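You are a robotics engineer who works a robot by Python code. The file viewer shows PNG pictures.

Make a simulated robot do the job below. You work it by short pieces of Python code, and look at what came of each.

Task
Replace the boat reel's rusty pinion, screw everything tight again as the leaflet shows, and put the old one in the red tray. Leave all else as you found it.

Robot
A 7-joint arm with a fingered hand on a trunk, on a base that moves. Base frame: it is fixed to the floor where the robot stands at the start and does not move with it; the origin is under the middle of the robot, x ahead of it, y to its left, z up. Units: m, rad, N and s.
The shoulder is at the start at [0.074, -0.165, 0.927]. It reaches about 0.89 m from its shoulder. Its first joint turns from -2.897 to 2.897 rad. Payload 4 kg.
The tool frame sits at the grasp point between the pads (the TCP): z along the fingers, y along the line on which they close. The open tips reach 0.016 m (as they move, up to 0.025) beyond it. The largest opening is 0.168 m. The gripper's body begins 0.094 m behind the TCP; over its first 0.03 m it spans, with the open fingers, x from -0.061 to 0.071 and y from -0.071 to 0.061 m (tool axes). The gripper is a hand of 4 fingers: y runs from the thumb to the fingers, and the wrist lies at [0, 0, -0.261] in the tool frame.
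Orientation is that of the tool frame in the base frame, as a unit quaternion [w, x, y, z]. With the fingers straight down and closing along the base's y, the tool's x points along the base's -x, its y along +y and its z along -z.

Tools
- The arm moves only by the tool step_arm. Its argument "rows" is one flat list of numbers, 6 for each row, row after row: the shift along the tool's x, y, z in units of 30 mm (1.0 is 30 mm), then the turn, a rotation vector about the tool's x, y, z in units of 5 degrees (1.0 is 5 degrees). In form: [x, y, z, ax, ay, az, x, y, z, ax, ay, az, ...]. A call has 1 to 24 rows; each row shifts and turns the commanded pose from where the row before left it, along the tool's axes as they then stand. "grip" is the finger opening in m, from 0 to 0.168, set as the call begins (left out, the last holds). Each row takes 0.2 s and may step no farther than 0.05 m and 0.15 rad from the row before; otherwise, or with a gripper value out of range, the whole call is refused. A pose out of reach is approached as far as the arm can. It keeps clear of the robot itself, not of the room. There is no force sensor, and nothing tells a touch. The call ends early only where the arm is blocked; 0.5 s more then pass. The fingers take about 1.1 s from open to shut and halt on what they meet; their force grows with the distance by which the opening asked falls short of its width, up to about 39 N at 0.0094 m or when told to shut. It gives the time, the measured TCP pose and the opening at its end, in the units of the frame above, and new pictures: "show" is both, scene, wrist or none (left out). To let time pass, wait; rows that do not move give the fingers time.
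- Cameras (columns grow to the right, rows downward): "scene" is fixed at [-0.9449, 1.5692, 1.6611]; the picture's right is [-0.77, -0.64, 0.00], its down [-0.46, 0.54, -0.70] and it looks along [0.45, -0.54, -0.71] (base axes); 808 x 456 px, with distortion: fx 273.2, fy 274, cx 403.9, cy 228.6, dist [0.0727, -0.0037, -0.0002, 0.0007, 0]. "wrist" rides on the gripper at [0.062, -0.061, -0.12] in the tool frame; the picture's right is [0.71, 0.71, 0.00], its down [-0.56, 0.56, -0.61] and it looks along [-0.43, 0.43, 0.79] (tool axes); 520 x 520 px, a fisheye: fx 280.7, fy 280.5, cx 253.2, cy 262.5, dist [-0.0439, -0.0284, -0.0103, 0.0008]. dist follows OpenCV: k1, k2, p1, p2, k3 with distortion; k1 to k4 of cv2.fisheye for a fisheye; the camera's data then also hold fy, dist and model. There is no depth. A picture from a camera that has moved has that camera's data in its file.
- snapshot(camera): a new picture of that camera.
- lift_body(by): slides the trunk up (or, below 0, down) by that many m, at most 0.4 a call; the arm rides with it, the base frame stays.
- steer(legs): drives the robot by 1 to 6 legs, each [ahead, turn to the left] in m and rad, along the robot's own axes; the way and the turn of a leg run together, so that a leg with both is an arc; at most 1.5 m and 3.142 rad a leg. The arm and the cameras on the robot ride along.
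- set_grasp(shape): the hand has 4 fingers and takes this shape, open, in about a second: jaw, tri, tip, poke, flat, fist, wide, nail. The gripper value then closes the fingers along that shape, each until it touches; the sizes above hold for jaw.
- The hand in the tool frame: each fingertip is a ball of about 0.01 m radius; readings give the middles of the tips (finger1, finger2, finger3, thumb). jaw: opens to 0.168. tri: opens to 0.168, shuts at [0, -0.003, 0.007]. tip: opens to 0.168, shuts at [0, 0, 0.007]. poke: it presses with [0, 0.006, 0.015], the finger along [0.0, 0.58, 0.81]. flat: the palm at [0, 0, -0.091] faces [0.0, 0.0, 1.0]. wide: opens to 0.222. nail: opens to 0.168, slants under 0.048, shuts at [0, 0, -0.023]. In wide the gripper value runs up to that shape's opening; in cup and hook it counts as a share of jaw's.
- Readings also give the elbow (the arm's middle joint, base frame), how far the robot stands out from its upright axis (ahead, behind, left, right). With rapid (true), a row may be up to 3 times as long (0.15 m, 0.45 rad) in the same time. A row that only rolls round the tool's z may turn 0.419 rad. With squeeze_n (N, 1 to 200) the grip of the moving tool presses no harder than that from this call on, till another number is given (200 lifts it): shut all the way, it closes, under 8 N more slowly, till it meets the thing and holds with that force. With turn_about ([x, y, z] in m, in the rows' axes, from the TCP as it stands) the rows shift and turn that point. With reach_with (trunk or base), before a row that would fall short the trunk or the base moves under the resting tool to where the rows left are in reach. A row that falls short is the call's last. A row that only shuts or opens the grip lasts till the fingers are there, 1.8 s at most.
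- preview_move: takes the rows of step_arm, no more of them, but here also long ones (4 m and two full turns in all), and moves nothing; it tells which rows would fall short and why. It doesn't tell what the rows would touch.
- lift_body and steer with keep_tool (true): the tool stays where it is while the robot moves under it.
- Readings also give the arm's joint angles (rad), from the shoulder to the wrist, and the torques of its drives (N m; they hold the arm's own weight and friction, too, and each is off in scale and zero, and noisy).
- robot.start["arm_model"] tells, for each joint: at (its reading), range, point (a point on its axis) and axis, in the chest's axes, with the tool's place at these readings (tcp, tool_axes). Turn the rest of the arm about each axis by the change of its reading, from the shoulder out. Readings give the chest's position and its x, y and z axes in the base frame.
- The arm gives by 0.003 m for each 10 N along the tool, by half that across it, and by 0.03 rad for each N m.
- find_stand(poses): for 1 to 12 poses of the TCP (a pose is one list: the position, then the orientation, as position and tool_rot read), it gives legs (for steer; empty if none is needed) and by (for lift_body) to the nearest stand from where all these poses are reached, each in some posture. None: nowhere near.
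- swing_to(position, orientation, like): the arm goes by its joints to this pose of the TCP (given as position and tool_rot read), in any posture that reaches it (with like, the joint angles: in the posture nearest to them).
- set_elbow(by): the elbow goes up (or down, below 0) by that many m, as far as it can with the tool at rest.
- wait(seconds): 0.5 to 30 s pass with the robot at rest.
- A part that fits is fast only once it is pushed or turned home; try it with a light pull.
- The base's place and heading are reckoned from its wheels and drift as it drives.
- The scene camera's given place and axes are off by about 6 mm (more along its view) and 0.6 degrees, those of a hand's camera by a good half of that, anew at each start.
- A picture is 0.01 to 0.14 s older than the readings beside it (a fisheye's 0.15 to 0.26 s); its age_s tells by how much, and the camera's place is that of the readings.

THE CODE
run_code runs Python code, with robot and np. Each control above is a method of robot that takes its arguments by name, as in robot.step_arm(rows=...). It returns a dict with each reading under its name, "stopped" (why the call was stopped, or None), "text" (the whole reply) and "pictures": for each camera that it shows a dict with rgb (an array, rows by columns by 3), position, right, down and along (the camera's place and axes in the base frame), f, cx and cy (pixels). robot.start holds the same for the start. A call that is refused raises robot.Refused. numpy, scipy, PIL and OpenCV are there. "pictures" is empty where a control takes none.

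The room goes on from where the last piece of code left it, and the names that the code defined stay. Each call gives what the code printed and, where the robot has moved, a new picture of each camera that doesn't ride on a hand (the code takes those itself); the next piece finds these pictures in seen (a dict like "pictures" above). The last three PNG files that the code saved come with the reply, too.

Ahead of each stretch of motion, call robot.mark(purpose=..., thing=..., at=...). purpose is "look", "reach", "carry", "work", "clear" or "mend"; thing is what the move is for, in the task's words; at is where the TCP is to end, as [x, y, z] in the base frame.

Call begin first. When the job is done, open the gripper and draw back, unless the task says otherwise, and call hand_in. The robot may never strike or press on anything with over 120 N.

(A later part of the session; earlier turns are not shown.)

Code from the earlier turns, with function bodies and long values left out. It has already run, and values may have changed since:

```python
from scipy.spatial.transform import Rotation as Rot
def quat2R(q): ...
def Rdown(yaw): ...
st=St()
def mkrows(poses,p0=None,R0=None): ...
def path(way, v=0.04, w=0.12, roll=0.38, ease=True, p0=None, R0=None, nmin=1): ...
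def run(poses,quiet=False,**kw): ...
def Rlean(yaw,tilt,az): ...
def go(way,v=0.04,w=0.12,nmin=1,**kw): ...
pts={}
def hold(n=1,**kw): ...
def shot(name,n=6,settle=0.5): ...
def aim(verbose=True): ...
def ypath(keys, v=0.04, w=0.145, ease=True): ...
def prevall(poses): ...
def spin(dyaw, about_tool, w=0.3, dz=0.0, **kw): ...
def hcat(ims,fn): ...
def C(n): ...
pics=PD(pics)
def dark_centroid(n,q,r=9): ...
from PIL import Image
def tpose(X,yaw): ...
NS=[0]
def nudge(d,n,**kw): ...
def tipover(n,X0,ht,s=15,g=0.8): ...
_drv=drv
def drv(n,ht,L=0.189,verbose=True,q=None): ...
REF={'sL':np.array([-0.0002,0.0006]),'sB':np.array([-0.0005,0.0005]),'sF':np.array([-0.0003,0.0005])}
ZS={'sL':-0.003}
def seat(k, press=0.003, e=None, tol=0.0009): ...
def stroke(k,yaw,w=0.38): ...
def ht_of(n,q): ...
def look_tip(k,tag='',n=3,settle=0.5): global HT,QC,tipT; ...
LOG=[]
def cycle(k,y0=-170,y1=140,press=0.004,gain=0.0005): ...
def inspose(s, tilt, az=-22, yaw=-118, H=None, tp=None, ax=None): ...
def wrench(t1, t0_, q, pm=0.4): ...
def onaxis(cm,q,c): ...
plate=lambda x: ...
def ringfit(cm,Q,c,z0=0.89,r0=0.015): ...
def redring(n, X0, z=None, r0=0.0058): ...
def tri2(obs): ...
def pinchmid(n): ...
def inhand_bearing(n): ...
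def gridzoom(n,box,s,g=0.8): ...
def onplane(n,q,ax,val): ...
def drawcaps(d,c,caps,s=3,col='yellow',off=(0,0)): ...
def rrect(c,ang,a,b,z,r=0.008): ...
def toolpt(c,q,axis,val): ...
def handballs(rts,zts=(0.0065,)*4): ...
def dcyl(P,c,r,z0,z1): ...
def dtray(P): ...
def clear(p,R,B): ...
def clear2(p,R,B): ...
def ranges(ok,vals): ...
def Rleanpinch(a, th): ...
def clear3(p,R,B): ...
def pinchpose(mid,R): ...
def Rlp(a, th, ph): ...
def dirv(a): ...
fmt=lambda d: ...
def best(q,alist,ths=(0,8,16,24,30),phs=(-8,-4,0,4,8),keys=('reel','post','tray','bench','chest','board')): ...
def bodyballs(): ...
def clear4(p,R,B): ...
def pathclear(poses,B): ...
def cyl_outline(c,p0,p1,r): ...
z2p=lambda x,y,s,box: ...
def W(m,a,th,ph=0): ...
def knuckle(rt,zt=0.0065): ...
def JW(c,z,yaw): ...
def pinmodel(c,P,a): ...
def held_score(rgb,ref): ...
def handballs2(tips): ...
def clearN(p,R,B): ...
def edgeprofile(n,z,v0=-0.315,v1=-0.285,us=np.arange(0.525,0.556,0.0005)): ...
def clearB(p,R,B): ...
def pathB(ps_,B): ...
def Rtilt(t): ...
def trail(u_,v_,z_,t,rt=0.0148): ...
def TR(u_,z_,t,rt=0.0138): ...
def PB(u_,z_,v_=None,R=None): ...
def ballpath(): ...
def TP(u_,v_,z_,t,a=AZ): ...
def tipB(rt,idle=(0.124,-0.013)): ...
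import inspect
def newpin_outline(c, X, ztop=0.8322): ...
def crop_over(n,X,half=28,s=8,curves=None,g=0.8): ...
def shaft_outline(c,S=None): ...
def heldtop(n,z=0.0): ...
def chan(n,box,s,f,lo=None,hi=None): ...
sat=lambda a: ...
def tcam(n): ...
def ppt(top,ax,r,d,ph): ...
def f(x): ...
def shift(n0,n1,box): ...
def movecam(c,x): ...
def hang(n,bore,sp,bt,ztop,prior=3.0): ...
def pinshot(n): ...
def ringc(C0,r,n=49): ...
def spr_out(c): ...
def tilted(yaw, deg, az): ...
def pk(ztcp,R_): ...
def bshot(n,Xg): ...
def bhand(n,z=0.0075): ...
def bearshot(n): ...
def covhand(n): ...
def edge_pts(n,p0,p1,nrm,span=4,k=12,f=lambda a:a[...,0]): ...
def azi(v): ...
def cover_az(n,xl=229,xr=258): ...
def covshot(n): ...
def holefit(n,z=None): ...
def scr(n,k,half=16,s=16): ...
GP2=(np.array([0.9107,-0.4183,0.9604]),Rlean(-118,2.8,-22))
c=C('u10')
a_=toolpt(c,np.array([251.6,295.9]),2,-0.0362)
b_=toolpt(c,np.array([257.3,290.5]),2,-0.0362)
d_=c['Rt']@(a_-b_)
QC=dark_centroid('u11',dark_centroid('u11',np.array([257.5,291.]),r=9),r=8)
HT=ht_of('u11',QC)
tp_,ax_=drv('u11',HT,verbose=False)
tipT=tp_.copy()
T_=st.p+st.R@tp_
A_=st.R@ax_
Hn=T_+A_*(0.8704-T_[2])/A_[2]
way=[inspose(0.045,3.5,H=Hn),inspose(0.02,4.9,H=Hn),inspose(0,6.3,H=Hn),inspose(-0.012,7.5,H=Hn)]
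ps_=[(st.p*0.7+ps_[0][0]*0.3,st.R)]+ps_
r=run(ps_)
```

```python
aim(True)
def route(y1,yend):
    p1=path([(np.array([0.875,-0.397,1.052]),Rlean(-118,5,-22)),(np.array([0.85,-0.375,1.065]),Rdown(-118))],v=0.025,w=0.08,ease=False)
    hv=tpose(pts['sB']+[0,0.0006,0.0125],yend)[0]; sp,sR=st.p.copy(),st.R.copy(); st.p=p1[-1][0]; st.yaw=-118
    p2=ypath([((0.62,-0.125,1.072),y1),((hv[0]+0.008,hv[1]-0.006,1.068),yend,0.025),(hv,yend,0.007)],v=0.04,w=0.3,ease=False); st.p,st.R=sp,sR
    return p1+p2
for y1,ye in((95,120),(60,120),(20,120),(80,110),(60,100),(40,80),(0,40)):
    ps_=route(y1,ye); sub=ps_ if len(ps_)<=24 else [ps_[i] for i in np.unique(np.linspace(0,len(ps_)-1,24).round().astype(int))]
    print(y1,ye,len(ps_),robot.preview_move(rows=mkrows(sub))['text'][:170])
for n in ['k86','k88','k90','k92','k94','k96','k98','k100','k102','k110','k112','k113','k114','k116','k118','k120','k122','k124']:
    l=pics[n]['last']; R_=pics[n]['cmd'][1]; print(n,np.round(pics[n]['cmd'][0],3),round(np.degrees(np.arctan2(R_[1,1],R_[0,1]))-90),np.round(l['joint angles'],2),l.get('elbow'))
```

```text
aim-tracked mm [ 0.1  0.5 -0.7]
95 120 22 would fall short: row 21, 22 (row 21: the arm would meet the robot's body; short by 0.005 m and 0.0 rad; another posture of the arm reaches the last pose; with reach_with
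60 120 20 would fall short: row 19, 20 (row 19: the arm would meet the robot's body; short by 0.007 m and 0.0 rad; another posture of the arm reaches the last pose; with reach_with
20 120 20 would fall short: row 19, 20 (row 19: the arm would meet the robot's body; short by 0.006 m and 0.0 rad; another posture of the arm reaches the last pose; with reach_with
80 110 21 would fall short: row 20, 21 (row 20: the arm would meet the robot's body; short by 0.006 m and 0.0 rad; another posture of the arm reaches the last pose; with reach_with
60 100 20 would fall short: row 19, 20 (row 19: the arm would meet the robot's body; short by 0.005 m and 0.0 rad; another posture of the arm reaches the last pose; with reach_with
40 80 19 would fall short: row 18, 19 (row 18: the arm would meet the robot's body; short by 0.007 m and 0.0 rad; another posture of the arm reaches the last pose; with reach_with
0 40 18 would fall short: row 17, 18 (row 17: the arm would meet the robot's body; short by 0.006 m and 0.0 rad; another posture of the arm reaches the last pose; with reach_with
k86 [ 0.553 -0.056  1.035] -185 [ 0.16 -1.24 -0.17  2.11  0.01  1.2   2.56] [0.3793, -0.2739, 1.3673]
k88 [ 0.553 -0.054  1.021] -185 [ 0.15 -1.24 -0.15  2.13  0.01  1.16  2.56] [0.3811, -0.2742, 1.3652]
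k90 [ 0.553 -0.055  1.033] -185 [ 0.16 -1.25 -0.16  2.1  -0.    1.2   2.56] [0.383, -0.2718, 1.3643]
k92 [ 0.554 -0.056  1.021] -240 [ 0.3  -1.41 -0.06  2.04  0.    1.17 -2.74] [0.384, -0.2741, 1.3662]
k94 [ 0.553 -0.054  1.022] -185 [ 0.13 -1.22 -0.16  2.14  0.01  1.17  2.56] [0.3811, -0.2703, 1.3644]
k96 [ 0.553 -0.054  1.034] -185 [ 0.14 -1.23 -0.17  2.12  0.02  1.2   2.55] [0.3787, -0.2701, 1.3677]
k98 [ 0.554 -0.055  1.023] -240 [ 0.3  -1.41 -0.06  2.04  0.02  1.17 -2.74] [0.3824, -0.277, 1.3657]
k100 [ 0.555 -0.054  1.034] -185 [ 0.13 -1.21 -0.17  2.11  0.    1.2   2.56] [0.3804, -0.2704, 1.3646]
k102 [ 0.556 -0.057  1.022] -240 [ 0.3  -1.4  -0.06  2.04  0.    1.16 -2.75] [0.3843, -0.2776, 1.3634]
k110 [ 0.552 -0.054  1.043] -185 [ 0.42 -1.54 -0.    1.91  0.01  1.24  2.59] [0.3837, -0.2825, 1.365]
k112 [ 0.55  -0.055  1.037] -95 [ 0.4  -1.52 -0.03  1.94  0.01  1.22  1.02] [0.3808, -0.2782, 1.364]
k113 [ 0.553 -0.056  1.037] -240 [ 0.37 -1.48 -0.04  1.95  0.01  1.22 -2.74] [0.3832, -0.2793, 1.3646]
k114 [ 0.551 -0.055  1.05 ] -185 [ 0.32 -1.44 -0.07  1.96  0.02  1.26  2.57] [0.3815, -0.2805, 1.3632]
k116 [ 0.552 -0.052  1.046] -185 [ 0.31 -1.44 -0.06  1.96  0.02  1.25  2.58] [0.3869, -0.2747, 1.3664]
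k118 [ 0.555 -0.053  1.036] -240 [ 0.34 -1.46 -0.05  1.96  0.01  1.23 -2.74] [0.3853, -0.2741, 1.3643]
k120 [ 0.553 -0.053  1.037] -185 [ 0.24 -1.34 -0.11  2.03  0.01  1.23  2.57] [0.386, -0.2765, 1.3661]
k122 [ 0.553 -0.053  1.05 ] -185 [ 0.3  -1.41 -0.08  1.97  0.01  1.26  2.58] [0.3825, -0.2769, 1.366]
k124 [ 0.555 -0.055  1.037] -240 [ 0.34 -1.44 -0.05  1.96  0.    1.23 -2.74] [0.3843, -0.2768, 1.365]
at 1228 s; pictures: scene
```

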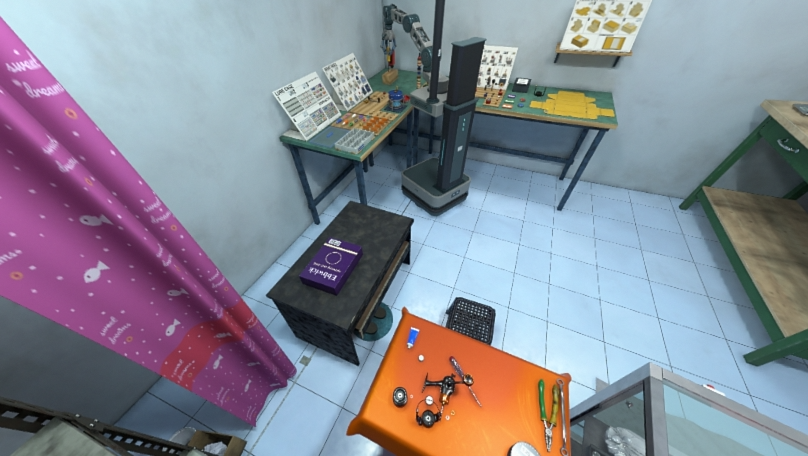

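```python
print({k:v for k,v in st.last.items() if k not in('pictures','text')})
for n in ('u7','u8','k103','k126','u11','x11'): 
    l=pics[n]['last']; print(n,{k:l[k] for k in l if 'chest' in k or 'trunk' in k or k=='elbow' or k=='joint angles'})
def pv(ps_):
    sub=ps_ if len(ps_)<=24 else [ps_[i] for i in np.unique(np.linspace(0,len(ps_)-1,24).round().astype(int))]
    return robot.preview_move(rows=mkrows(sub))['text'][:230]
print(pv(route(-160,-185)))
print(pv(route(-118,-118)))
```

```text
{'stopped': None, 'clock': 1228.1, 'position': [0.8929, -0.4148, 1.0327], 'tool_rot': [0.063, 0.857, 0.509, 0.038], 'grip_width': 0.0323, 'shape': 'jaw', 'fingertips': [[0.0199, -0.0001, 0.0047], [0.0005, 0.0207, 0.005], [-0.0206, 0.0, 0.0042], [0.0007, -0.0208, 0.0035]], 'joint angles': [0.358, -0.391, 0.81, 0.778, 0.314, 1.407, 0.035], 'joint torques': [0.01, 0.74, -25.87, -7.08, 0.02, -0.16, -0.03], 'elbow': [0.5811, -0.3288, 1.2604], "joints allow a turn about the tool's z of": [3.491, -2.967], 'trunk travel left (down, up)': [-0.588, 0.002], 'robot x, y, heading': [0.1679, -0.2014, -0.18], 'stands out': [0.818, 0.26, 0.267, 0.267], 'chest position': [0.1685, -0.203, 1.1066], 'chest axes': [[0.9833, -0.1818, -0.0004], [0.1818, 0.9833, -0.0003], [0.0004, 0.0002, 1.0]]}
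u7 {'joint angles': [0.18, -0.122, 1.08, 0.515, 0.206, 1.496, 0.049], 'elbow': [0.6251, -0.3304, 1.1928], 'trunk travel left (down, up)': [-0.586, 0.004], 'chest position': [0.1681, -0.2031, 1.1009], 'chest axes': [[0.9833, -0.1818, -0.0002], [0.1818, 0.9833, 0.0], [0.0002, 0.0, 1.0]]}
u8 {'joint angles': [0.271, -0.227, 0.815, 0.757, 0.087, 1.449, 0.183], 'elbow': [0.587, -0.3355, 1.2533], 'trunk travel left (down, up)': [-0.585, 0.005], 'chest position': [0.1679, -0.2017, 1.1017], 'chest axes': [[0.9833, -0.1817, -0.0002], [0.1817, 0.9833, 0.0], [0.0002, 0.0, 1.0]]}
k103 {'joint angles': [0.426, -1.546, -0.007, 1.894, 0.009, 1.262, 2.594], 'elbow': [0.3803, -0.282, 1.3651], 'trunk travel left (down, up)': [-0.586, 0.004], 'chest position': [0.168, -0.203, 1.1008], 'chest axes': [[0.9833, -0.1818, 0.0], [0.1818, 0.9833, -0.0001], [0.0, 0.0001, 1.0]]}
k126 {'joint angles': [0.18, -1.286, -0.147, 2.063, 0.023, 1.225, 2.56], 'elbow': [0.3761, -0.2745, 1.3653], 'trunk travel left (down, up)': [-0.585, 0.005], 'chest position': [0.1677, -0.202, 1.1002], 'chest axes': [[0.9833, -0.1817, 0.0003], [0.1817, 0.9833, 0.0001], [-0.0003, 0.0, 1.0]]}
u11 {'joint angles': [0.262, -0.22, 1.089, 0.513, 0.152, 1.484, 0.124], 'elbow': [0.6197, -0.3383, 1.1956], 'trunk travel left (down, up)': [-0.588, 0.002], 'chest position': [0.1677, -0.2023, 1.1041], 'chest axes': [[0.9833, -0.1818, -0.0002], [0.1818, 0.9833, 0.0], [0.0002, 0.0, 1.0]]}
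x11 {'joint angles': [0.749, -1.819, -0.012, 2.119, 0.007, 1.037, 1.412], 'elbow': [0.3487, -0.3227, 1.3702], 'trunk travel left (down, up)': [-0.588, 0.002], 'chest position': [0.1676, -0.2027, 1.1042], 'chest axes': [[0.9833, -0.1817, 0.0], [0.1817, 0.9833, 0.0], [0.0, 0.0, 1.0]]}
would fall short: row 15, 18 (row 15: the arm would meet the robot's body; short by 0.011 m and 0.052 rad; another posture of the arm reaches the last pose; with reach_with the robot looks for a place from which the rows are in re
would fall short: row 18 (row 18: the arm would meet the robot's body; short by 0.007 m and 0.0 rad; another posture of the arm reaches the last pose; with reach_with the robot looks for a place from which the rows are in reach)
f
at 1228 s; pictures: scene
```

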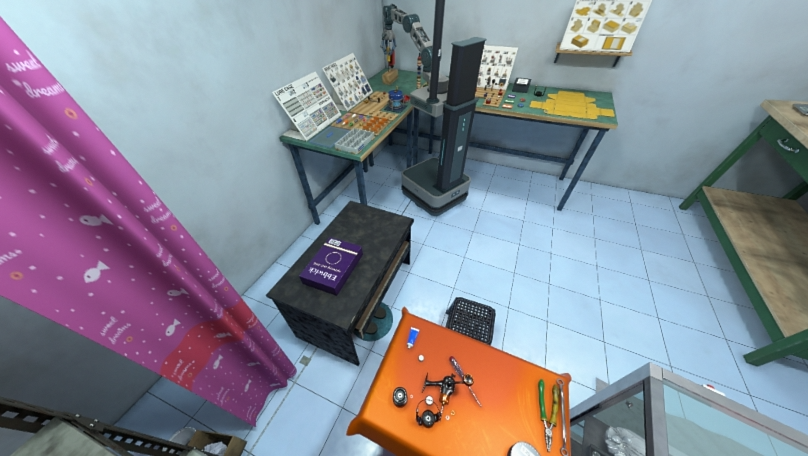

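```python
def route2(k,vias,yend,h=0.0125):
    p1=path([(np.array([0.875,-0.397,1.052]),Rlean(-118,5,-22)),(np.array([0.85,-0.375,1.06]),Rdown(-118))],v=0.025,w=0.08,ease=False)
    hv=tpose(pts[k]+[0,0.0006,h],yend)[0]; sp,sR=st.p.copy(),st.R.copy(); st.p=p1[-1][0]; st.yaw=-118
    p2=ypath(vias+[((hv[0],hv[1],hv[2]+0.014),yend,0.025),(hv,yend,0.007)],v=0.04,w=0.3,ease=False); st.p,st.R=sp,sR
    return p1+p2
tests={'sB low':('sB',[((0.62,-0.125,1.055),95)],120),
'sB wide':('sB',[((0.72,-0.15,1.06),20),((0.62,-0.05,1.066),100)],120),
'sB inner':('sB',[((0.66,-0.25,1.06),20),((0.58,-0.12,1.066),100)],120),
'sB wide2':('sB',[((0.78,-0.2,1.06),-20),((0.66,-0.02,1.066),90)],120),
'sL':('sL',[((0.66,-0.12,1.07),40),((0.54,0.03,1.085),125)],140),
'sF':('sF',[((0.66,-0.19,1.07),20),((0.49,-0.14,1.075),115)],125)}
for nm,(k,v_,ye) in tests.items():
    ps_=route2(k,v_,ye); print(nm,len(ps_),pv(ps_)[:150])
```

```text
sB low 22 every row is in reach
fingertips at the last pose, as now bent (base frame): [[0.563, -0.071, 1.046], [0.535, -0.064, 1.044], [0.543, -0.035, 1.044], 
sB wide 21 every row is in reach
fingertips at the last pose, as now bent (base frame): [[0.563, -0.071, 1.046], [0.535, -0.064, 1.045], [0.543, -0.035, 1.045], 
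sB inner 21 every row is in reach
fingertips at the last pose, as now bent (base frame): [[0.564, -0.071, 1.046], [0.536, -0.064, 1.045], [0.544, -0.035, 1.045], 
sB wide2 22 every row is in reach
fingertips at the last pose, as now bent (base frame): [[0.563, -0.071, 1.045], [0.535, -0.064, 1.044], [0.543, -0.035, 1.044], 
sL 23 every row is in reach
fingertips at the last pose, as now bent (base frame): [[0.49, 0.0, 1.045], [0.461, -0.003, 1.044], [0.459, 0.027, 1.044], [0.48
sF 22 every row is in reach
fingertips at the last pose, as now bent (base frame): [[0.458, -0.103, 1.046], [0.43, -0.099, 1.045], [0.435, -0.07, 1.045], [0
at 1228 s; pictures: scene
```

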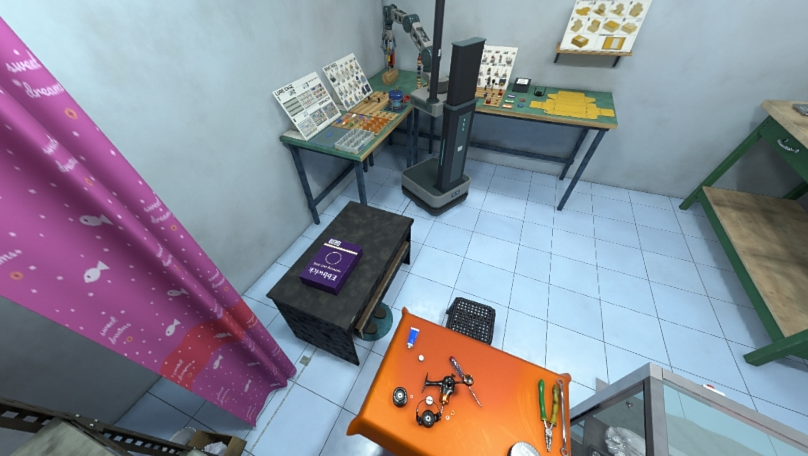

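```python
ps_=route2('sB',tests['sB wide'][1],120); prevall(ps_); r=run(ps_,rapid=True); st.yaw=120; print(r['text'][:200] if 'short' in r['text'] else '',r['joint angles'],r['elbow'])
e=look_tip('sB','hover')
hcat([tipover('k%d'%NS[0],pts['sB']+[0,0,0.004],HT),Image.fromarray(pics['k%d'%NS[0]]['rgb']).resize((690,690))],'a.png')
```

```text
t 1232.8 pos [0.5539, -0.0537, 1.0488] err mm [ 3.5  3.5 -3.8] rot err deg [-0.37 -0.18 -0.26] grip 0.032 stopped None
 [0.066, -1.141, -0.222, 2.115, 0.023, 1.25, -2.787] [0.3745, -0.2708, 1.3655]
k128 hover t1233.3 y120 tip[3.3 1.5 8.8] cmd[-0.5  0.4 12.5] m5 ih[ 0.6 -1.5] ht35.2 x[256.8 292.7] mk-43 r[20 21 22 21] tq7 0.01
at 1233 s; pictures: scene, a.png
```

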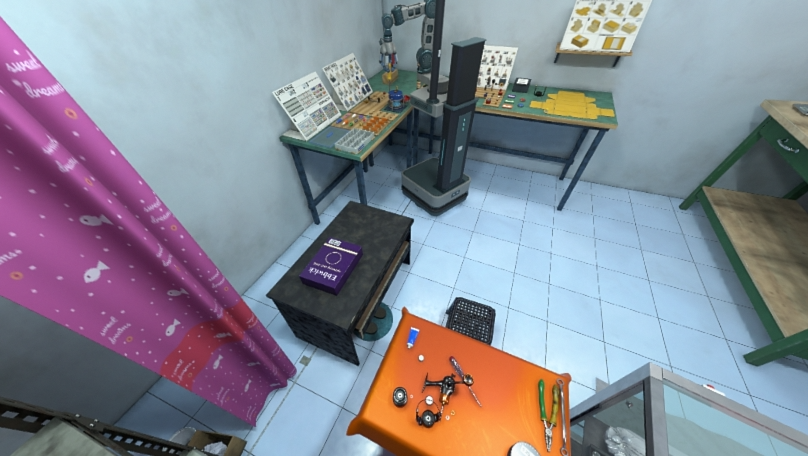

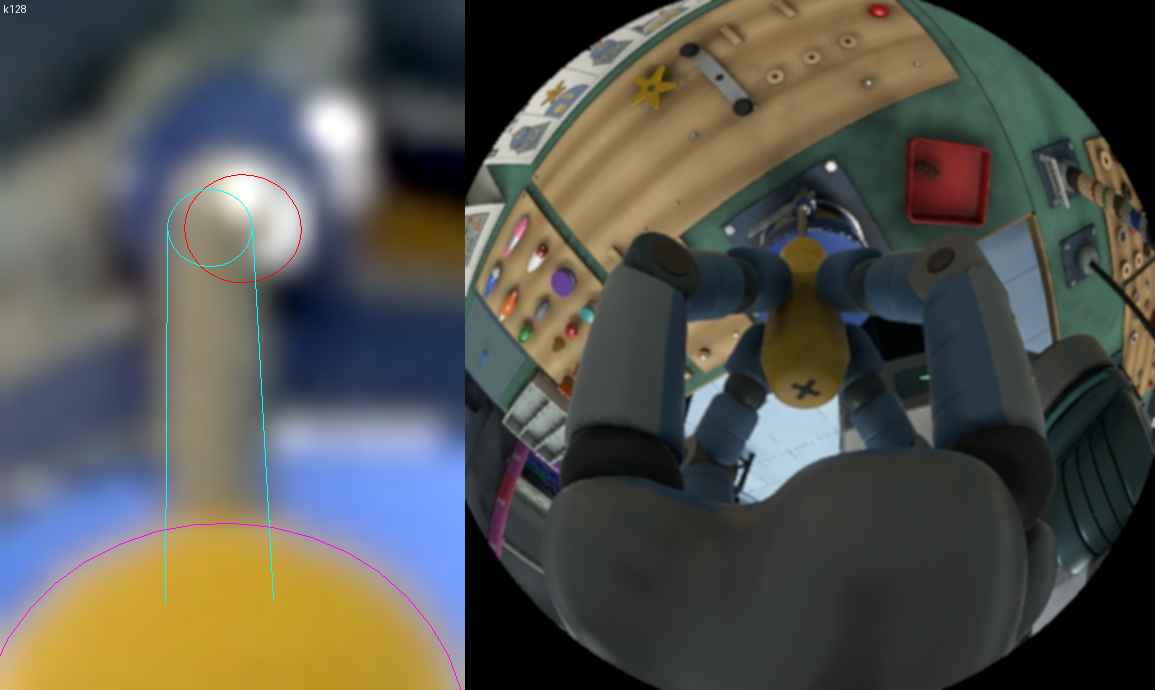

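```python
robot.mark(purpose='work',thing='back cover screw',at=[0.5527,-0.0566,1.037])
REF['sB']=np.array([-0.0003,0.0007]); ZS['sB']=0.0013; n0=NS[0]
e=seat('sB',press=0.0045,e=e); print(e)
hcat([tipover('k%d'%i,pts['sB']+[0,0,0.004],HT) for i in range(n0+1,NS[0]+1)][-4:],'a.png')
```

```text
k129 hover2 t1234.8 y120 tip[-0.6  1.2  9.8] cmd[-1.1  2.6 10.3] m5 ih[ 0.6 -1.2] ht35.3 x[256.5 292.6] mk-43 r[20 21 22 21] tq7 0.03
k130 seat t1236.6 y120 tip[-0.6  0.6  0.8] cmd[-1.4  1.5 -2.6] m5 ih[ 1. -0.] ht35.6 x[255.7 292.9] mk-43 r[20 21 22 21] tq7 -0.06
[-0.0006  0.0006  0.0008]
at 1237 s; pictures: scene, a.png
```

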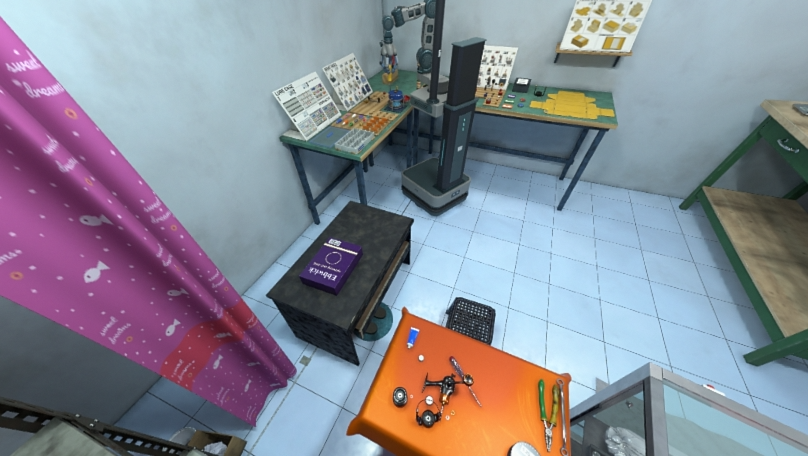

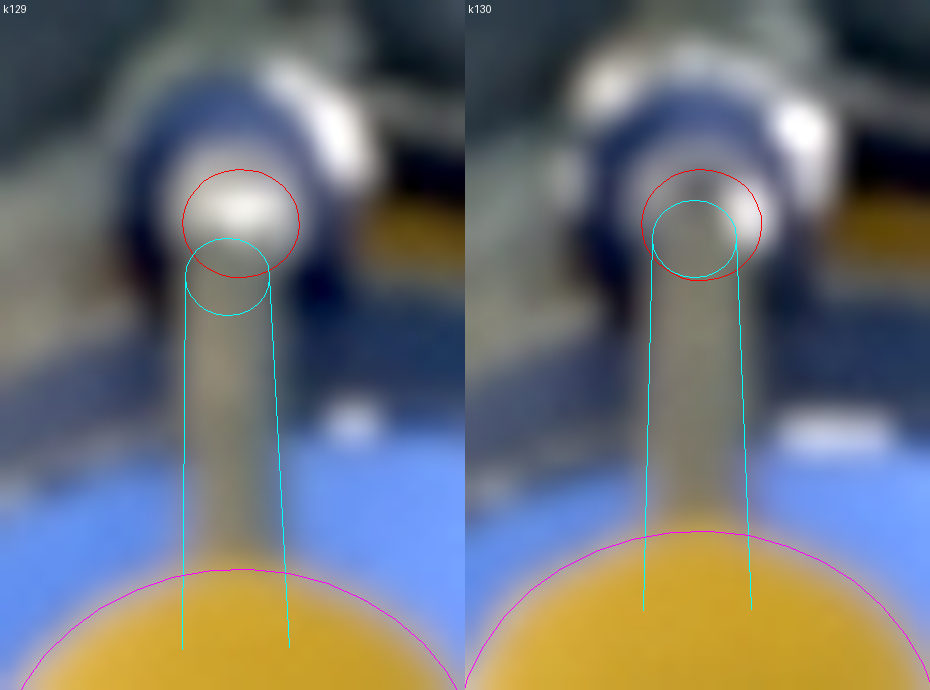

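```python
r=stroke('sB',-185); e2=look_tip('sB','end'); ZS['sB']=0.5*(0.0008-0.0005)+0.5*e2[2]; n0=NS[0]
e3=cycle('sB',120,-185,press=0.0048,gain=-0.0005); print(ZS,LOG[-1])
hcat([tipover('k%d'%i,pts['sB']+[0,0,0.004],HT) for i in range(n0,NS[0]+1)][-4:],'a.png')
```

```text
k131 end t1240.7 y-185 tip[0.3 0.7 0.2] cmd[-0.9  1.9 -2.4] m5 ih[ 1.7 -1.2] ht35.8 x[255.5 293.8] mk12 r[20 21 22 21] tq7 0.01
k132 hover t1246.3 y120 tip[-1.9  0.6  7.5] cmd[-1.8  1.6  8.6] m5 ih[0.9 0.5] ht35.3 x[255.2 292.5] mk-44 r[20 21 22 21] tq7 0.03
k133 hover2 t1247.8 y120 tip[-0.3  0.7  8.3] cmd[-0.7  1.6  8.6] m5 ih[1.  0.5] ht35.3 x[255.3 292.5] mk-44 r[20 21 22 21] tq7 0.03
k134 seat t1249.6 y120 tip[-0.4  0.7  0.2] cmd[-1.4  1.4 -4.3] m5 ih[0.7 1.4] ht35.3 x[255.  292.9] mk-44 r[20 21 22 20] tq7 -0.01
k135 end t1253.7 y-185 tip[ 0.3  0.9 -1.1] cmd[-1.3  1.5 -4.3] m5 ih[0.9 0.7] ht35.3 x[255.2 293.4] mk12 r[20 21 22 20] tq7 0.0
{'sL': np.float64(-0.00022482953887062728), 'sF': -0.001, 'sB': np.float64(-0.00047343850984913314)} ('sB', 0.2, -1.1)
at 1254 s; pictures: scene, a.png
```

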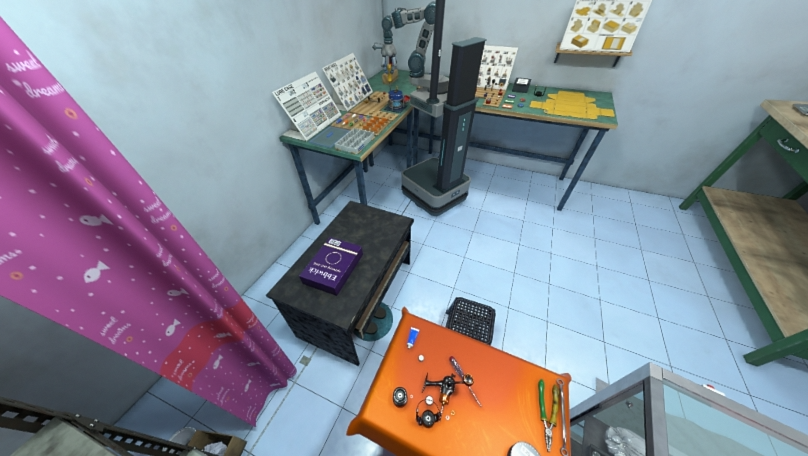

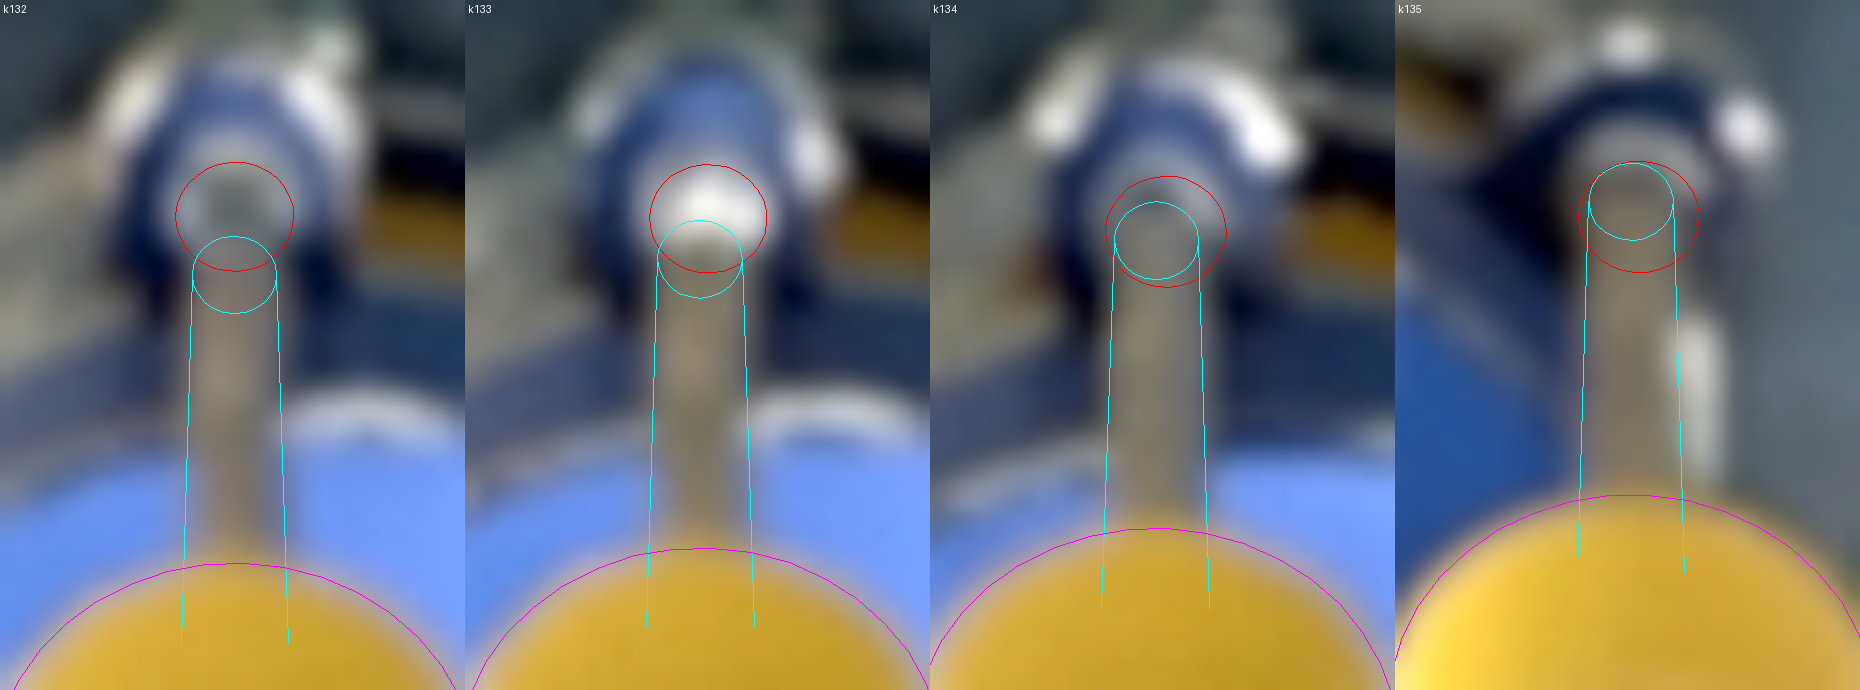

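```python
ZS['sB']=-0.0007; n0=NS[0]
def back3(k,yaw,h=0.0085,ff=(0,0)):
    # lift out with a small sideways feed, then wind back
    aim(False); z=(st.p+st.R@tipT-pts[k])[2]; p0=st.p.copy(); Z=ZS[k]
    zs=[max(z,(z+Z)/2),Z+0.0002,Z+0.0018,Z+0.0038,Z+h]; fs=[0,0,0,0.2,1]
    run([(p0+[ff[0]*a,ff[1]*a,x-z],st.R) for x,a in zip(zs,fs)],quiet=True); spin(yaw-st.yaw,[tipT[0],tipT[1],0],w=0.38)
FB={'sB':np.array([0.001,0.0]),'sF':np.zeros(2),'sL':np.zeros(2)}
def reseat(k,y0,press=0.0048):
    back3(k,y0,ff=FB[k]); e=look_tip(k,'hover'); FB[k]=FB[k]+0.6*(REF[k]-e[:2]); return seat(k,press=press,e=e)
def cyc(k,y0,y1,press=0.0048):
    e=reseat(k,y0,press)
    if e is None: return None
    stroke(k,y1); e2=look_tip(k,'end'); ZS[k]=0.4*(ZS[k]-0.0006)+0.3*(e[2]-0.0006)+0.3*e2[2]; LOG.append((k,float(round(e[2]*1000,1)),float(round(e2[2]*1000,1)))); return e2
e3=cyc('sB',120,-185); print(ZS,LOG[-1],FB)
```

```text
k136 hover t1259.3 y120 tip[1.7 0.7 6.4] cmd[0.1 1.7 7.7] m5 ih[0.9 0.1] ht35.2 x[255.9 293.4] mk-44 r[20 21 22 20] tq7 0.06
k137 hover2 t1260.8 y120 tip[-0.1  0.6  6.6] cmd[-1.7  1.7  7.7] m5 ih[0.9 0.4] ht35.2 x[255.6 293.3] mk-44 r[20 21 22 20] tq7 0.01
k138 seat t1262.6 y120 tip[-0.3  0.6 -1.1] cmd[-1.7  1.5 -4.4] m5 ih[1.7 0.4] ht35.5 x[255.5 293.9] mk-44 r[20 21 22 20] tq7 0.0
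k139 end t1266.7 y-185 tip[ 0.3  0.9 -1.4] cmd[-1.1  1.6 -4.3] m5 ih[2.2 0.1] ht35.5 x[255.3 294.3] mk11 r[20 21 22 20] tq7 -0.01
{'sL': np.float64(-0.00022482953887062728), 'sF': -0.001, 'sB': np.float64(-0.001458391966935079)} ('sB', -1.1, -1.4) {'sB': array([-0.0002,  0.    ]), 'sF': array([0., 0.]), 'sL': array([0., 0.])}
at 1267 s; pictures: scene
```

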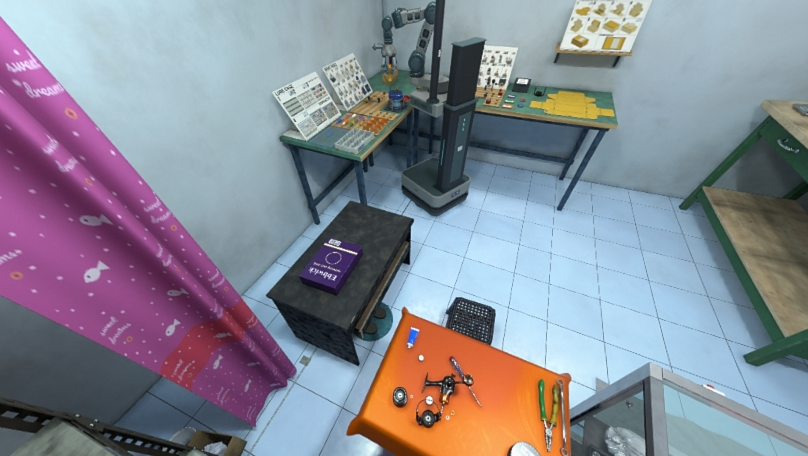

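```python
e3=cyc('sB',120,-185,press=0.0055); print(ZS,LOG[-1],FB)
```

```text
k140 hover t1272.3 y120 tip[-2.1  1.9  7. ] cmd[-1.4  3.4  7.1] m5 ih[0.2 0.5] ht35.7 x[256.4 293.2] mk-44 r[20 21 22 20] tq7 0.02
k141 hover2 t1273.8 y120 tip[-0.5  0.6  6.4] cmd[-1.1  2.6  6.5] m5 ih[-0.2  0.5] ht35.2 x[256.4 293.2] mk-44 r[20 21 22 19] tq7 0.0
k142 seat t1275.6 y120 tip[-0.2  0.6 -1.3] cmd[-0.8  2.7 -6.6] m5 ih[0.4 0.4] ht36.2 x[256.2 294.4] mk-44 r[20 21 22 20] tq7 0.03
k143 end t1279.7 y-185 tip[ 0.3  0.7 -2.2] cmd[-0.7  2.2 -6.3] m5 ih[0.6 1.2] ht36.5 x[255.7 294.7] mk11 r[20 21 22 20] tq7 -0.02
{'sL': np.float64(-0.00022482953887062728), 'sF': -0.001, 'sB': np.float64(-0.002051947641943893)} ('sB', -1.3, -2.2) {'sB': array([ 0.0009, -0.0007]), 'sF': array([0., 0.]), 'sL': array([0., 0.])}
at 1280 s; pictures: scene
```

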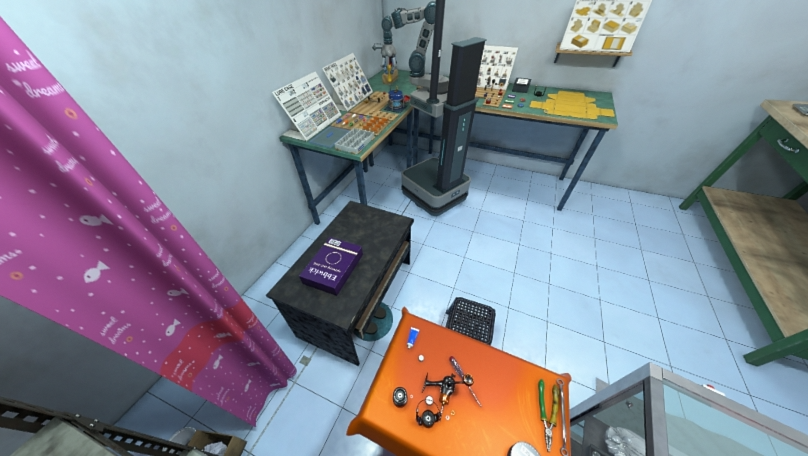

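```python
exec(inspect.getsource(seat).replace('np.linalg.norm(d)>0.0016:','np.linalg.norm(d)>0.003:').replace('((0.8,0.12),(1,0.35),(1,0.7),(1,1))','((0.8,0.06),(1,0.25),(1,0.6),(1,1))'))
def probe(k,y1,step=61,stop=0.2):
    while st.yaw>y1+1:
        r=spin(-min(step,st.yaw-y1),[tipT[0],tipT[1],0],w=0.38); re=np.degrees(Rot.from_matrix(quat2R(r['tool_rot'])@st.R.T).as_rotvec()); f_=np.array(r['fingertips'])
        tw=np.degrees(np.mean([f_[0,1]/f_[0,0],-f_[1,0]/f_[1,1],f_[2,1]/f_[2,0],-f_[3,0]/f_[3,1]]))
        print('  y',round(st.yaw),'z',r['position'][2],'rz',round(re[2],2),'tq7',r['joint torques'][6],'tq3,4',r['joint torques'][2:4],'twist',round(tw,1))
        if abs(r['joint torques'][6])>stop: return True
    return False
FB['sB']=np.array([0.0003,0.0])
e=reseat('sB',120,0.005)
if e is not None:
    hit=probe('sB',-185); e2=look_tip('sB','end'); print(hit); ZS['sB']=0.4*(ZS['sB']-0.0006)+0.3*(e[2]-0.0006)+0.3*e2[2]
```

```text
k144 hover t1285.3 y120 tip[-0.5  1.1  5.5] cmd[-1.   2.6  6.5] m5 ih[-0.7  1.4] ht36.2 x[256.4 293.8] mk-44 r[20 21 22 20] tq7 -0.01
k145 seat t1287.1 y120 tip[-0.3  0.6 -1.5] cmd[-1.4  2.5 -5.8] m5 ih[-1.   1.9] ht36.7 x[256.6 294.2] mk-44 r[20 21 22 20] tq7 0.0
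  y 59 z 1.0372 rz -0.43 tq7 -0.02 tq3,4 [-4.64, -4.47] twist -0.5
  y -2 z 1.0377 rz -0.52 tq7 -0.04 tq3,4 [-3.85, -3.8] twist -0.5
  y -63 z 1.036 rz -0.34 tq7 -0.04 tq3,4 [-3.31, -4.44] twist -0.5
  y -124 z 1.0355 rz -0.46 tq7 -0.07 tq3,4 [-2.06, -3.51] twist -0.5
  y -185 z 1.0378 rz -0.27 tq7 0.04 tq3,4 [-2.27, -3.81] twist -0.5
k146 end t1294.4 y-185 tip[ 0.4  0.7 -2.3] cmd[-0.9  2.6 -5.8] m5 ih[0.1 1.4] ht36.4 x[256.  294.9] mk11 r[19 21 22 20] tq7 0.0
False
at 1294 s; pictures: scene
```

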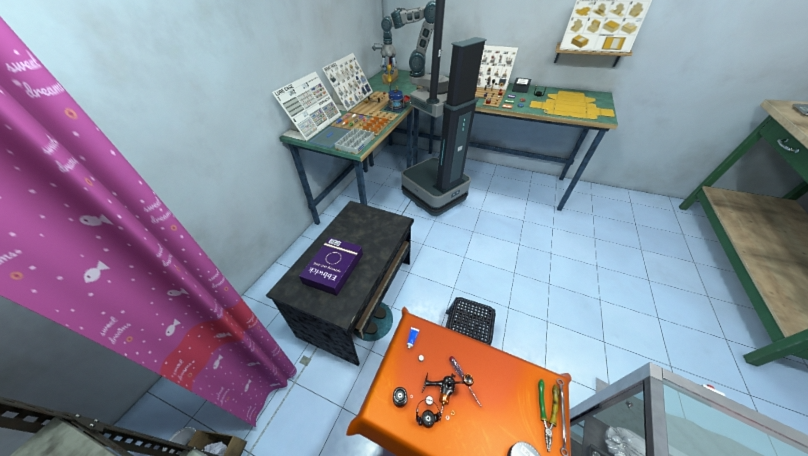

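```python
def pcyc(k,y0,y1,press=0.005,step=61,stop=0.2):
    e=reseat(k,y0,press)
    if e is None: return None
    ys=st.yaw; hit=probe(k,y1,step,stop); e2=look_tip(k,'end'); g=0.0006*(ys-st.yaw)/305; ZS[k]=0.4*(ZS[k]-g)+0.3*(e[2]-g)+0.3*e2[2]; LOG.append((k,float(round(e[2]*1000,1)),float(round(e2[2]*1000,1)))); return hit
print(pcyc('sB',120,-185),ZS)
```

```text
k147 hover t1300.0 y120 tip[0.6 0.4 5.3] cmd[-0.6  2.5  6.1] m5 ih[-0.5  1.6] ht36.2 x[256.3 294.5] mk-44 r[19 21 22 20] tq7 0.03
k148 seat t1301.9 y120 tip[-0.4  0.6 -2.3] cmd[-2.   2.4 -6.4] m5 ih[-0.4  2.7] ht36.7 x[255.6 294.8] mk-44 r[19 21 22 20] tq7 0.0
  y 59 z 1.0356 rz -0.43 tq7 -0.04 tq3,4 [-4.0, -3.38] twist -0.3
  y -2 z 1.0361 rz -0.29 tq7 -0.03 tq3,4 [-2.86, -3.66] twist -0.3
  y -63 z 1.0363 rz -0.34 tq7 -0.04 tq3,4 [-3.19, -3.82] twist -0.3
  y -124 z 1.0363 rz -0.05 tq7 -0.06 tq3,4 [-2.37, -3.44] twist -0.3
  y -185 z 1.0354 rz -0.27 tq7 -0.04 tq3,4 [-0.91, -3.44] twist -0.3
k149 end t1309.1 y-185 tip[ 0.4  0.3 -2.8] cmd[-1.4  2.3 -6.3] m5 ih[0.7 2.3] ht36.9 x[255.4 295.6] mk11 r[19 21 22 20] tq7 -0.02
False {'sL': np.float64(-0.00022482953887062728), 'sF': -0.001, 'sB': np.float64(-0.0029079252434766824)}
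at 1309 s; pictures: scene
```

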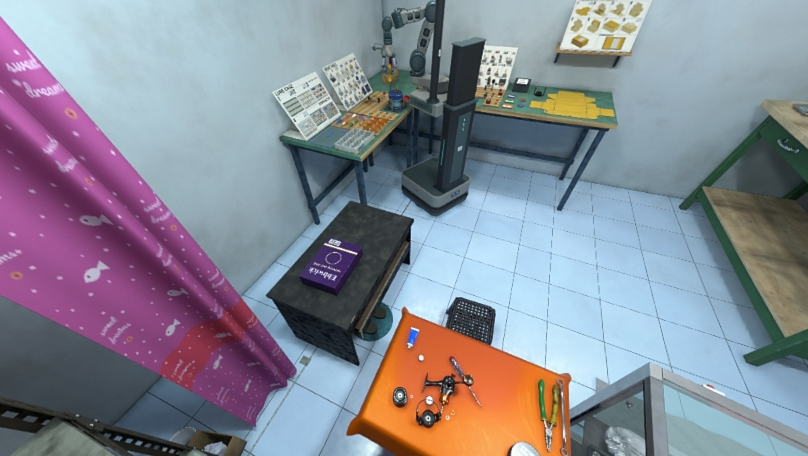

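```python
print(pcyc('sB',120,-185,step=44,stop=0.15),ZS)
```

```text
k150 hover t1314.7 y120 tip[0.2 2.  5. ] cmd[-1.   3.2  5.6] m5 ih[-0.6  0.9] ht36.6 x[256.8 295.3] mk-44 r[19 21 22 20] tq7 0.0
k151 seat t1316.6 y120 tip[-0.5  0.5 -2.3] cmd[-1.5  1.7 -7.1] m5 ih[0.2 1.7] ht37.1 x[256.1 296. ] mk-44 r[19 21 22 20] tq7 -0.02
  y 76 z 1.036 rz -0.38 tq7 -0.01 tq3,4 [-3.38, -3.17] twist -0.3
  y 32 z 1.0361 rz -0.31 tq7 0.07 tq3,4 [-2.87, -3.42] twist -0.3
  y -12 z 1.0368 rz -0.29 tq7 -0.04 tq3,4 [-1.93, -3.22] twist -0.3
  y -56 z 1.0374 rz -0.21 tq7 0.01 tq3,4 [-1.67, -2.59] twist -0.3
  y -100 z 1.035 rz -0.23 tq7 -0.08 tq3,4 [-1.48, -2.91] twist -0.3
  y -144 z 1.0363 rz -0.11 tq7 0.0 tq3,4 [-2.09, -3.21] twist -0.3
  y -185 z 1.0361 rz -0.27 tq7 0.03 tq3,4 [-0.88, -3.35] twist -0.3
k152 end t1325.4 y-185 tip[ 0.2  0.2 -2.5] cmd[-0.9  1.4 -7. ] m5 ih[1.  1.9] ht37.2 x[255.6 296.4] mk11 r[19 21 22 20] tq7 0.03
False {'sL': np.float64(-0.00022482953887062728), 'sF': -0.001, 'sB': np.float64(-0.0030472500061002206)}
at 1325 s; pictures: scene
```

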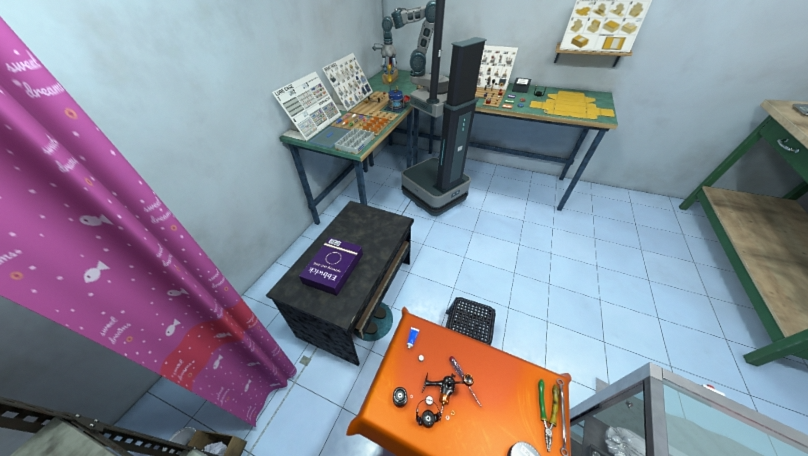

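```python
def table(i0,i1,k):
    hov=None
    for i in range(i0,i1+1):
        n='k%d'%i; p=pics[n]; l=p['last']; c=C(n); R_=p['cmd'][1]; yaw=np.degrees(np.arctan2(R_[1,1],R_[0,1]))-90
        if 'qc' not in p: continue
        h=ht_of(n,p['qc']); tp,a=_drv(n,h,0.189,False,p['qc']); e=(c['tcp']+c['Rt']@tp-pts[k])*1000
        lag=(c['tcp'][2]-p['cmd'][0][2])*1000
        if lag<1.5: hov=l; F=0
        else: F=wrench(l['joint torques'],np.array(hov['joint torques']),l['joint angles'],pm=0.3)[0][2] if hov else np.nan
        print(n,'yaw',round(yaw),'tcp z %.4f'%c['tcp'][2],'qc',np.round(p['qc'],1),'ht %.1f'%(h*1000),'tip z %.1f'%e[2],'lag %.1f'%lag,'Fz',F)
table(103,127,'sB'); print(); table(128,152,'sB')
```

```text
k103 yaw -185 tcp z 1.0486 qc [257.8 290.5] ht 34.1 tip z 7.4 lag 0.8 Fz 0
k104 yaw -185 tcp z 1.0481 qc [257.8 290.5] ht 34.1 tip z 7.0 lag 0.3 Fz 0
k105 yaw -185 tcp z 1.0407 qc [258.1 291.2] ht 35.1 tip z 0.5 lag 7.0 Fz -20.54
k106 yaw -185 tcp z 1.0430 qc [258.4 291.1] ht 34.6 tip z 2.3 lag -0.2 Fz 0
k107 yaw -185 tcp z 1.0406 qc [258.  291.1] ht 35.0 tip z 0.4 lag 5.8 Fz -16.46
k108 yaw -185 tcp z 1.0419 qc [258.7 290.9] ht 34.6 tip z 1.2 lag -1.2 Fz 0
k109 yaw -185 tcp z 1.0404 qc [257.7 290.9] ht 35.0 tip z 0.2 lag 5.7 Fz -16.47
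k110 yaw -185 tcp z 1.0430 qc [258.2 290.7] ht 34.5 tip z 2.3 lag 0.1 Fz 0
k111 yaw -185 tcp z 1.0407 qc [257.6 290.9] ht 34.5 tip z -0.0 lag 7.2 Fz -19.94
k112 yaw -95 tcp z 1.0416 qc [258.5 291.1] ht 34.7 tip z 1.0 lag 4.9 Fz -11.88
k113 yaw -240 tcp z 1.0412 qc [257.3 290.7] ht 34.7 tip z 0.6 lag 4.5 Fz -13.03
k114 yaw -185 tcp z 1.0492 qc [257.5 290.5] ht 34.5 tip z 8.6 lag -0.3 Fz 0
k115 yaw -185 tcp z 1.0429 qc [257.2 290.7] ht 34.8 tip z 2.5 lag 2.5 Fz -9.91
k116 yaw -185 tcp z 1.0456 qc [257.4 290.5] ht 34.5 tip z 5.0 lag -0.3 Fz 0
k117 yaw -185 tcp z 1.0414 qc [256.9 290.8] ht 34.9 tip z 1.1 lag 5.0 Fz -11.29
k118 yaw -240 tcp z 1.0417 qc [257.1 291.3] ht 35.0 tip z 1.4 lag 5.3 Fz -11.24
k119 yaw -185 tcp z 1.0499 qc [258.1 291.1] ht 34.8 tip z 9.5 lag -0.3 Fz 0
k120 yaw -185 tcp z 1.0415 qc [258.2 291.3] ht 35.1 tip z 1.4 lag 4.5 Fz -10.72
k121 yaw -240 tcp z 1.0413 qc [257.6 291.1] ht 35.1 tip z 1.2 lag 4.4 Fz -10.94
k122 yaw -185 tcp z 1.0498 qc [257.9 291. ] ht 35.0 tip z 9.6 lag -0.1 Fz 0
k123 yaw -185 tcp z 1.0414 qc [256.8 291.2] ht 36.4 tip z 2.6 lag 4.8 Fz -12.57
k124 yaw -240 tcp z 1.0410 qc [256.8 291.2] ht 36.0 tip z 1.8 lag 4.5 Fz -12.43
k125 yaw -185 tcp z 1.0488 qc [257.9 291.5] ht 35.1 tip z 8.6 lag -0.7 Fz 0
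k126 yaw -185 tcp z 1.0409 qc [257.4 291.3] ht 36.1 tip z 1.8 lag 3.4 Fz -8.65
k127 yaw -240 tcp z 1.0429 qc [257.8 291. ] ht 35.2 tip z 2.9 lag 0.7 Fz 0

k128 yaw -240 tcp z 1.0488 qc [256.8 292.7] ht 35.2 tip z 8.8 lag -3.7 Fz 0
k129 yaw -240 tcp z 1.0498 qc [256.5 292.6] ht 35.3 tip z 9.9 lag -0.4 Fz 0
k130 yaw -240 tcp z 1.0407 qc [255.7 292.9] ht 35.6 tip z 1.1 lag 3.4 Fz -9.63
k131 yaw -185 tcp z 1.0399 qc [255.5 293.8] ht 35.8 tip z 0.5 lag 2.6 Fz -13.56
k132 yaw -240 tcp z 1.0473 qc [255.2 292.5] ht 35.3 tip z 7.4 lag -1.2 Fz 0
k133 yaw -240 tcp z 1.0481 qc [255.3 292.5] ht 35.3 tip z 8.2 lag -0.3 Fz 0
k134 yaw -240 tcp z 1.0401 qc [255.  292.9] ht 35.3 tip z 0.2 lag 4.5 Fz -11.78
k135 yaw -185 tcp z 1.0387 qc [255.2 293.4] ht 35.3 tip z -1.1 lag 3.2 Fz -15.97
k136 yaw -240 tcp z 1.0463 qc [255.9 293.4] ht 35.2 tip z 6.3 lag -1.4 Fz 0
k137 yaw -240 tcp z 1.0466 qc [255.6 293.3] ht 35.2 tip z 6.6 lag -1.1 Fz 0
k138 yaw -240 tcp z 1.0387 qc [255.5 293.9] ht 35.5 tip z -1.0 lag 3.2 Fz -13.13
k139 yaw -185 tcp z 1.0384 qc [255.3 294.3] ht 35.5 tip z -1.3 lag 2.9 Fz -13.52
k140 yaw -240 tcp z 1.0467 qc [256.4 293.2] ht 35.7 tip z 7.1 lag -0.2 Fz 0
k141 yaw -240 tcp z 1.0463 qc [256.4 293.2] ht 35.2 tip z 6.2 lag -0.0 Fz 0
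k142 yaw -240 tcp z 1.0382 qc [256.2 294.4] ht 36.2 tip z -0.8 lag 5.3 Fz -14.0
k143 yaw -185 tcp z 1.0370 qc [255.7 294.7] ht 36.5 tip z -1.7 lag 4.1 Fz -16.72
k144 yaw -240 tcp z 1.0446 qc [256.4 293.8] ht 36.2 tip z 5.6 lag -1.0 Fz 0
k145 yaw -240 tcp z 1.0374 qc [256.6 294.2] ht 36.7 tip z -1.2 lag 4.3 Fz -12.84
k146 yaw -185 tcp z 1.0366 qc [256.  294.9] ht 36.4 tip z -2.2 lag 3.5 Fz -14.72
k147 yaw -240 tcp z 1.0442 qc [256.3 294.5] ht 36.2 tip z 5.2 lag -0.8 Fz 0
k148 yaw -240 tcp z 1.0364 qc [255.6 294.8] ht 36.7 tip z -2.1 lag 4.1 Fz -10.97
k149 yaw -185 tcp z 1.0358 qc [255.4 295.6] ht 36.9 tip z -2.5 lag 3.4 Fz -16.35
k150 yaw -240 tcp z 1.0436 qc [256.8 295.3] ht 36.6 tip z 5.0 lag -0.6 Fz 0
k151 yaw -240 tcp z 1.0361 qc [256.1 296. ] ht 37.1 tip z -2.1 lag 4.8 Fz -15.58
k152 yaw -185 tcp z 1.0357 qc [255.6 296.4] ht 37.2 tip z -2.3 lag 4.4 Fz -17.01
at 1325 s; pictures: none, as the robot has not moved
```

```python
ZS['sB']=-0.0025
e=reseat('sB',-95,0.0072)
if e is not None:
    hit=probe('sB',-185,step=45,stop=0.25); e2=look_tip('sB','end')
table(152,NS[0],'sB')
```

```text
k153 hover t1329.2 y-95 tip[-1.  -1.8  6.2] cmd[-1.6  0.1  6. ] m3 ih[-0.3  1.3] ht37.0 x[256.  295.9] mk11 r[19 21 22 20] tq7 0.03
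k154 seat t1330.9 y-95 tip[-1.1  0.7 -1.9] cmd[-1.9  1.9 -9.6] m3 ih[-0.9  0. ] ht37.6 x[256.9 297.1] mk11 r[19 21 22 20] tq7 -0.01
  y -140 z 1.0356 rz -0.27 tq7 -0.01 tq3,4 [1.54, -0.85] twist -0.3
  y -185 z 1.0358 rz -0.39 tq7 0.02 tq3,4 [2.34, -0.48] twist -0.3
k155 end t1333.5 y-185 tip[ 0.2  0.6 -2.4] cmd[-1.7  1.6 -9.4] m5 ih[-0.1  1.2] ht37.7 x[256.5 297.2] mk11 r[19 21 22 20] tq7 0.02
k152 yaw -185 tcp z 1.0357 qc [255.6 296.4] ht 37.2 tip z -2.3 lag 4.4 Fz nan
k153 yaw -95 tcp z 1.0444 qc [256.  295.9] ht 37.0 tip z 6.2 lag 0.2 Fz 0
k154 yaw -95 tcp z 1.0361 qc [256.9 297.1] ht 37.6 tip z -1.5 lag 7.7 Fz -22.82
k155 yaw -185 tcp z 1.0354 qc [256.5 297.2] ht 37.7 tip z -2.1 lag 7.1 Fz -23.18
at 1334 s; pictures: scene
```

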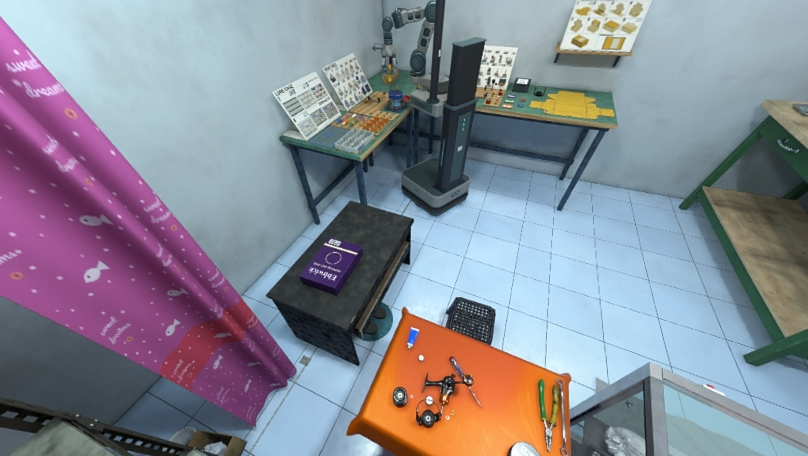

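```python
for i in range(1,103):
    n='k%d'%i; p=pics[n]; c=C(n); R_=p['cmd'][1]; yaw=np.degrees(np.arctan2(R_[1,1],R_[0,1]))-90; lag=(c['tcp'][2]-p['cmd'][0][2])*1000
    k=min(('sL','sF','sB'),key=lambda k:np.linalg.norm(c['tcp'][:2]-pts[k][:2]))
    if lag>1.8 and 'qc' in p: print(n,k,'t',p['last']['clock'],'yaw',round(yaw),'tcp %.1f'%((c['tcp'][2]-pts[k][2])*1000),'qc',np.round(p['qc'],1),'ht %.1f'%(p['ht']*1000),'lag %.1f'%lag,'tipz %.1f'%((c['tcp'][2]-pts[k][2]-0.189+ht_of(n,p['qc']))*1000))
```

```text
k19 sL t 463.9 yaw -172 tcp 151.2 qc [256.1 290.3] ht 34.5 lag 2.3 tipz -2.2
Traceback (most recent call last):
  File "code427", line 4, in <module>
    if lag>1.8 and 'qc' in p: print(n,k,'t',p['last']['clock'],'yaw',round(yaw),'tcp %.1f'%((c['tcp'][2]-pts[k][2])*1000),'qc',np.round(p['qc'],1),'ht %.1f'%(p['ht']*1000),'lag %.1f'%lag,'tipz %.1f'%((c['tcp'][2]-pts[k][2]-0.189+ht_of(n,p['qc']))*1000))
                                                                                                                                                              ~^^^^^^
KeyError: 'ht'
at 1334 s; pictures: none, as the robot has not moved
```

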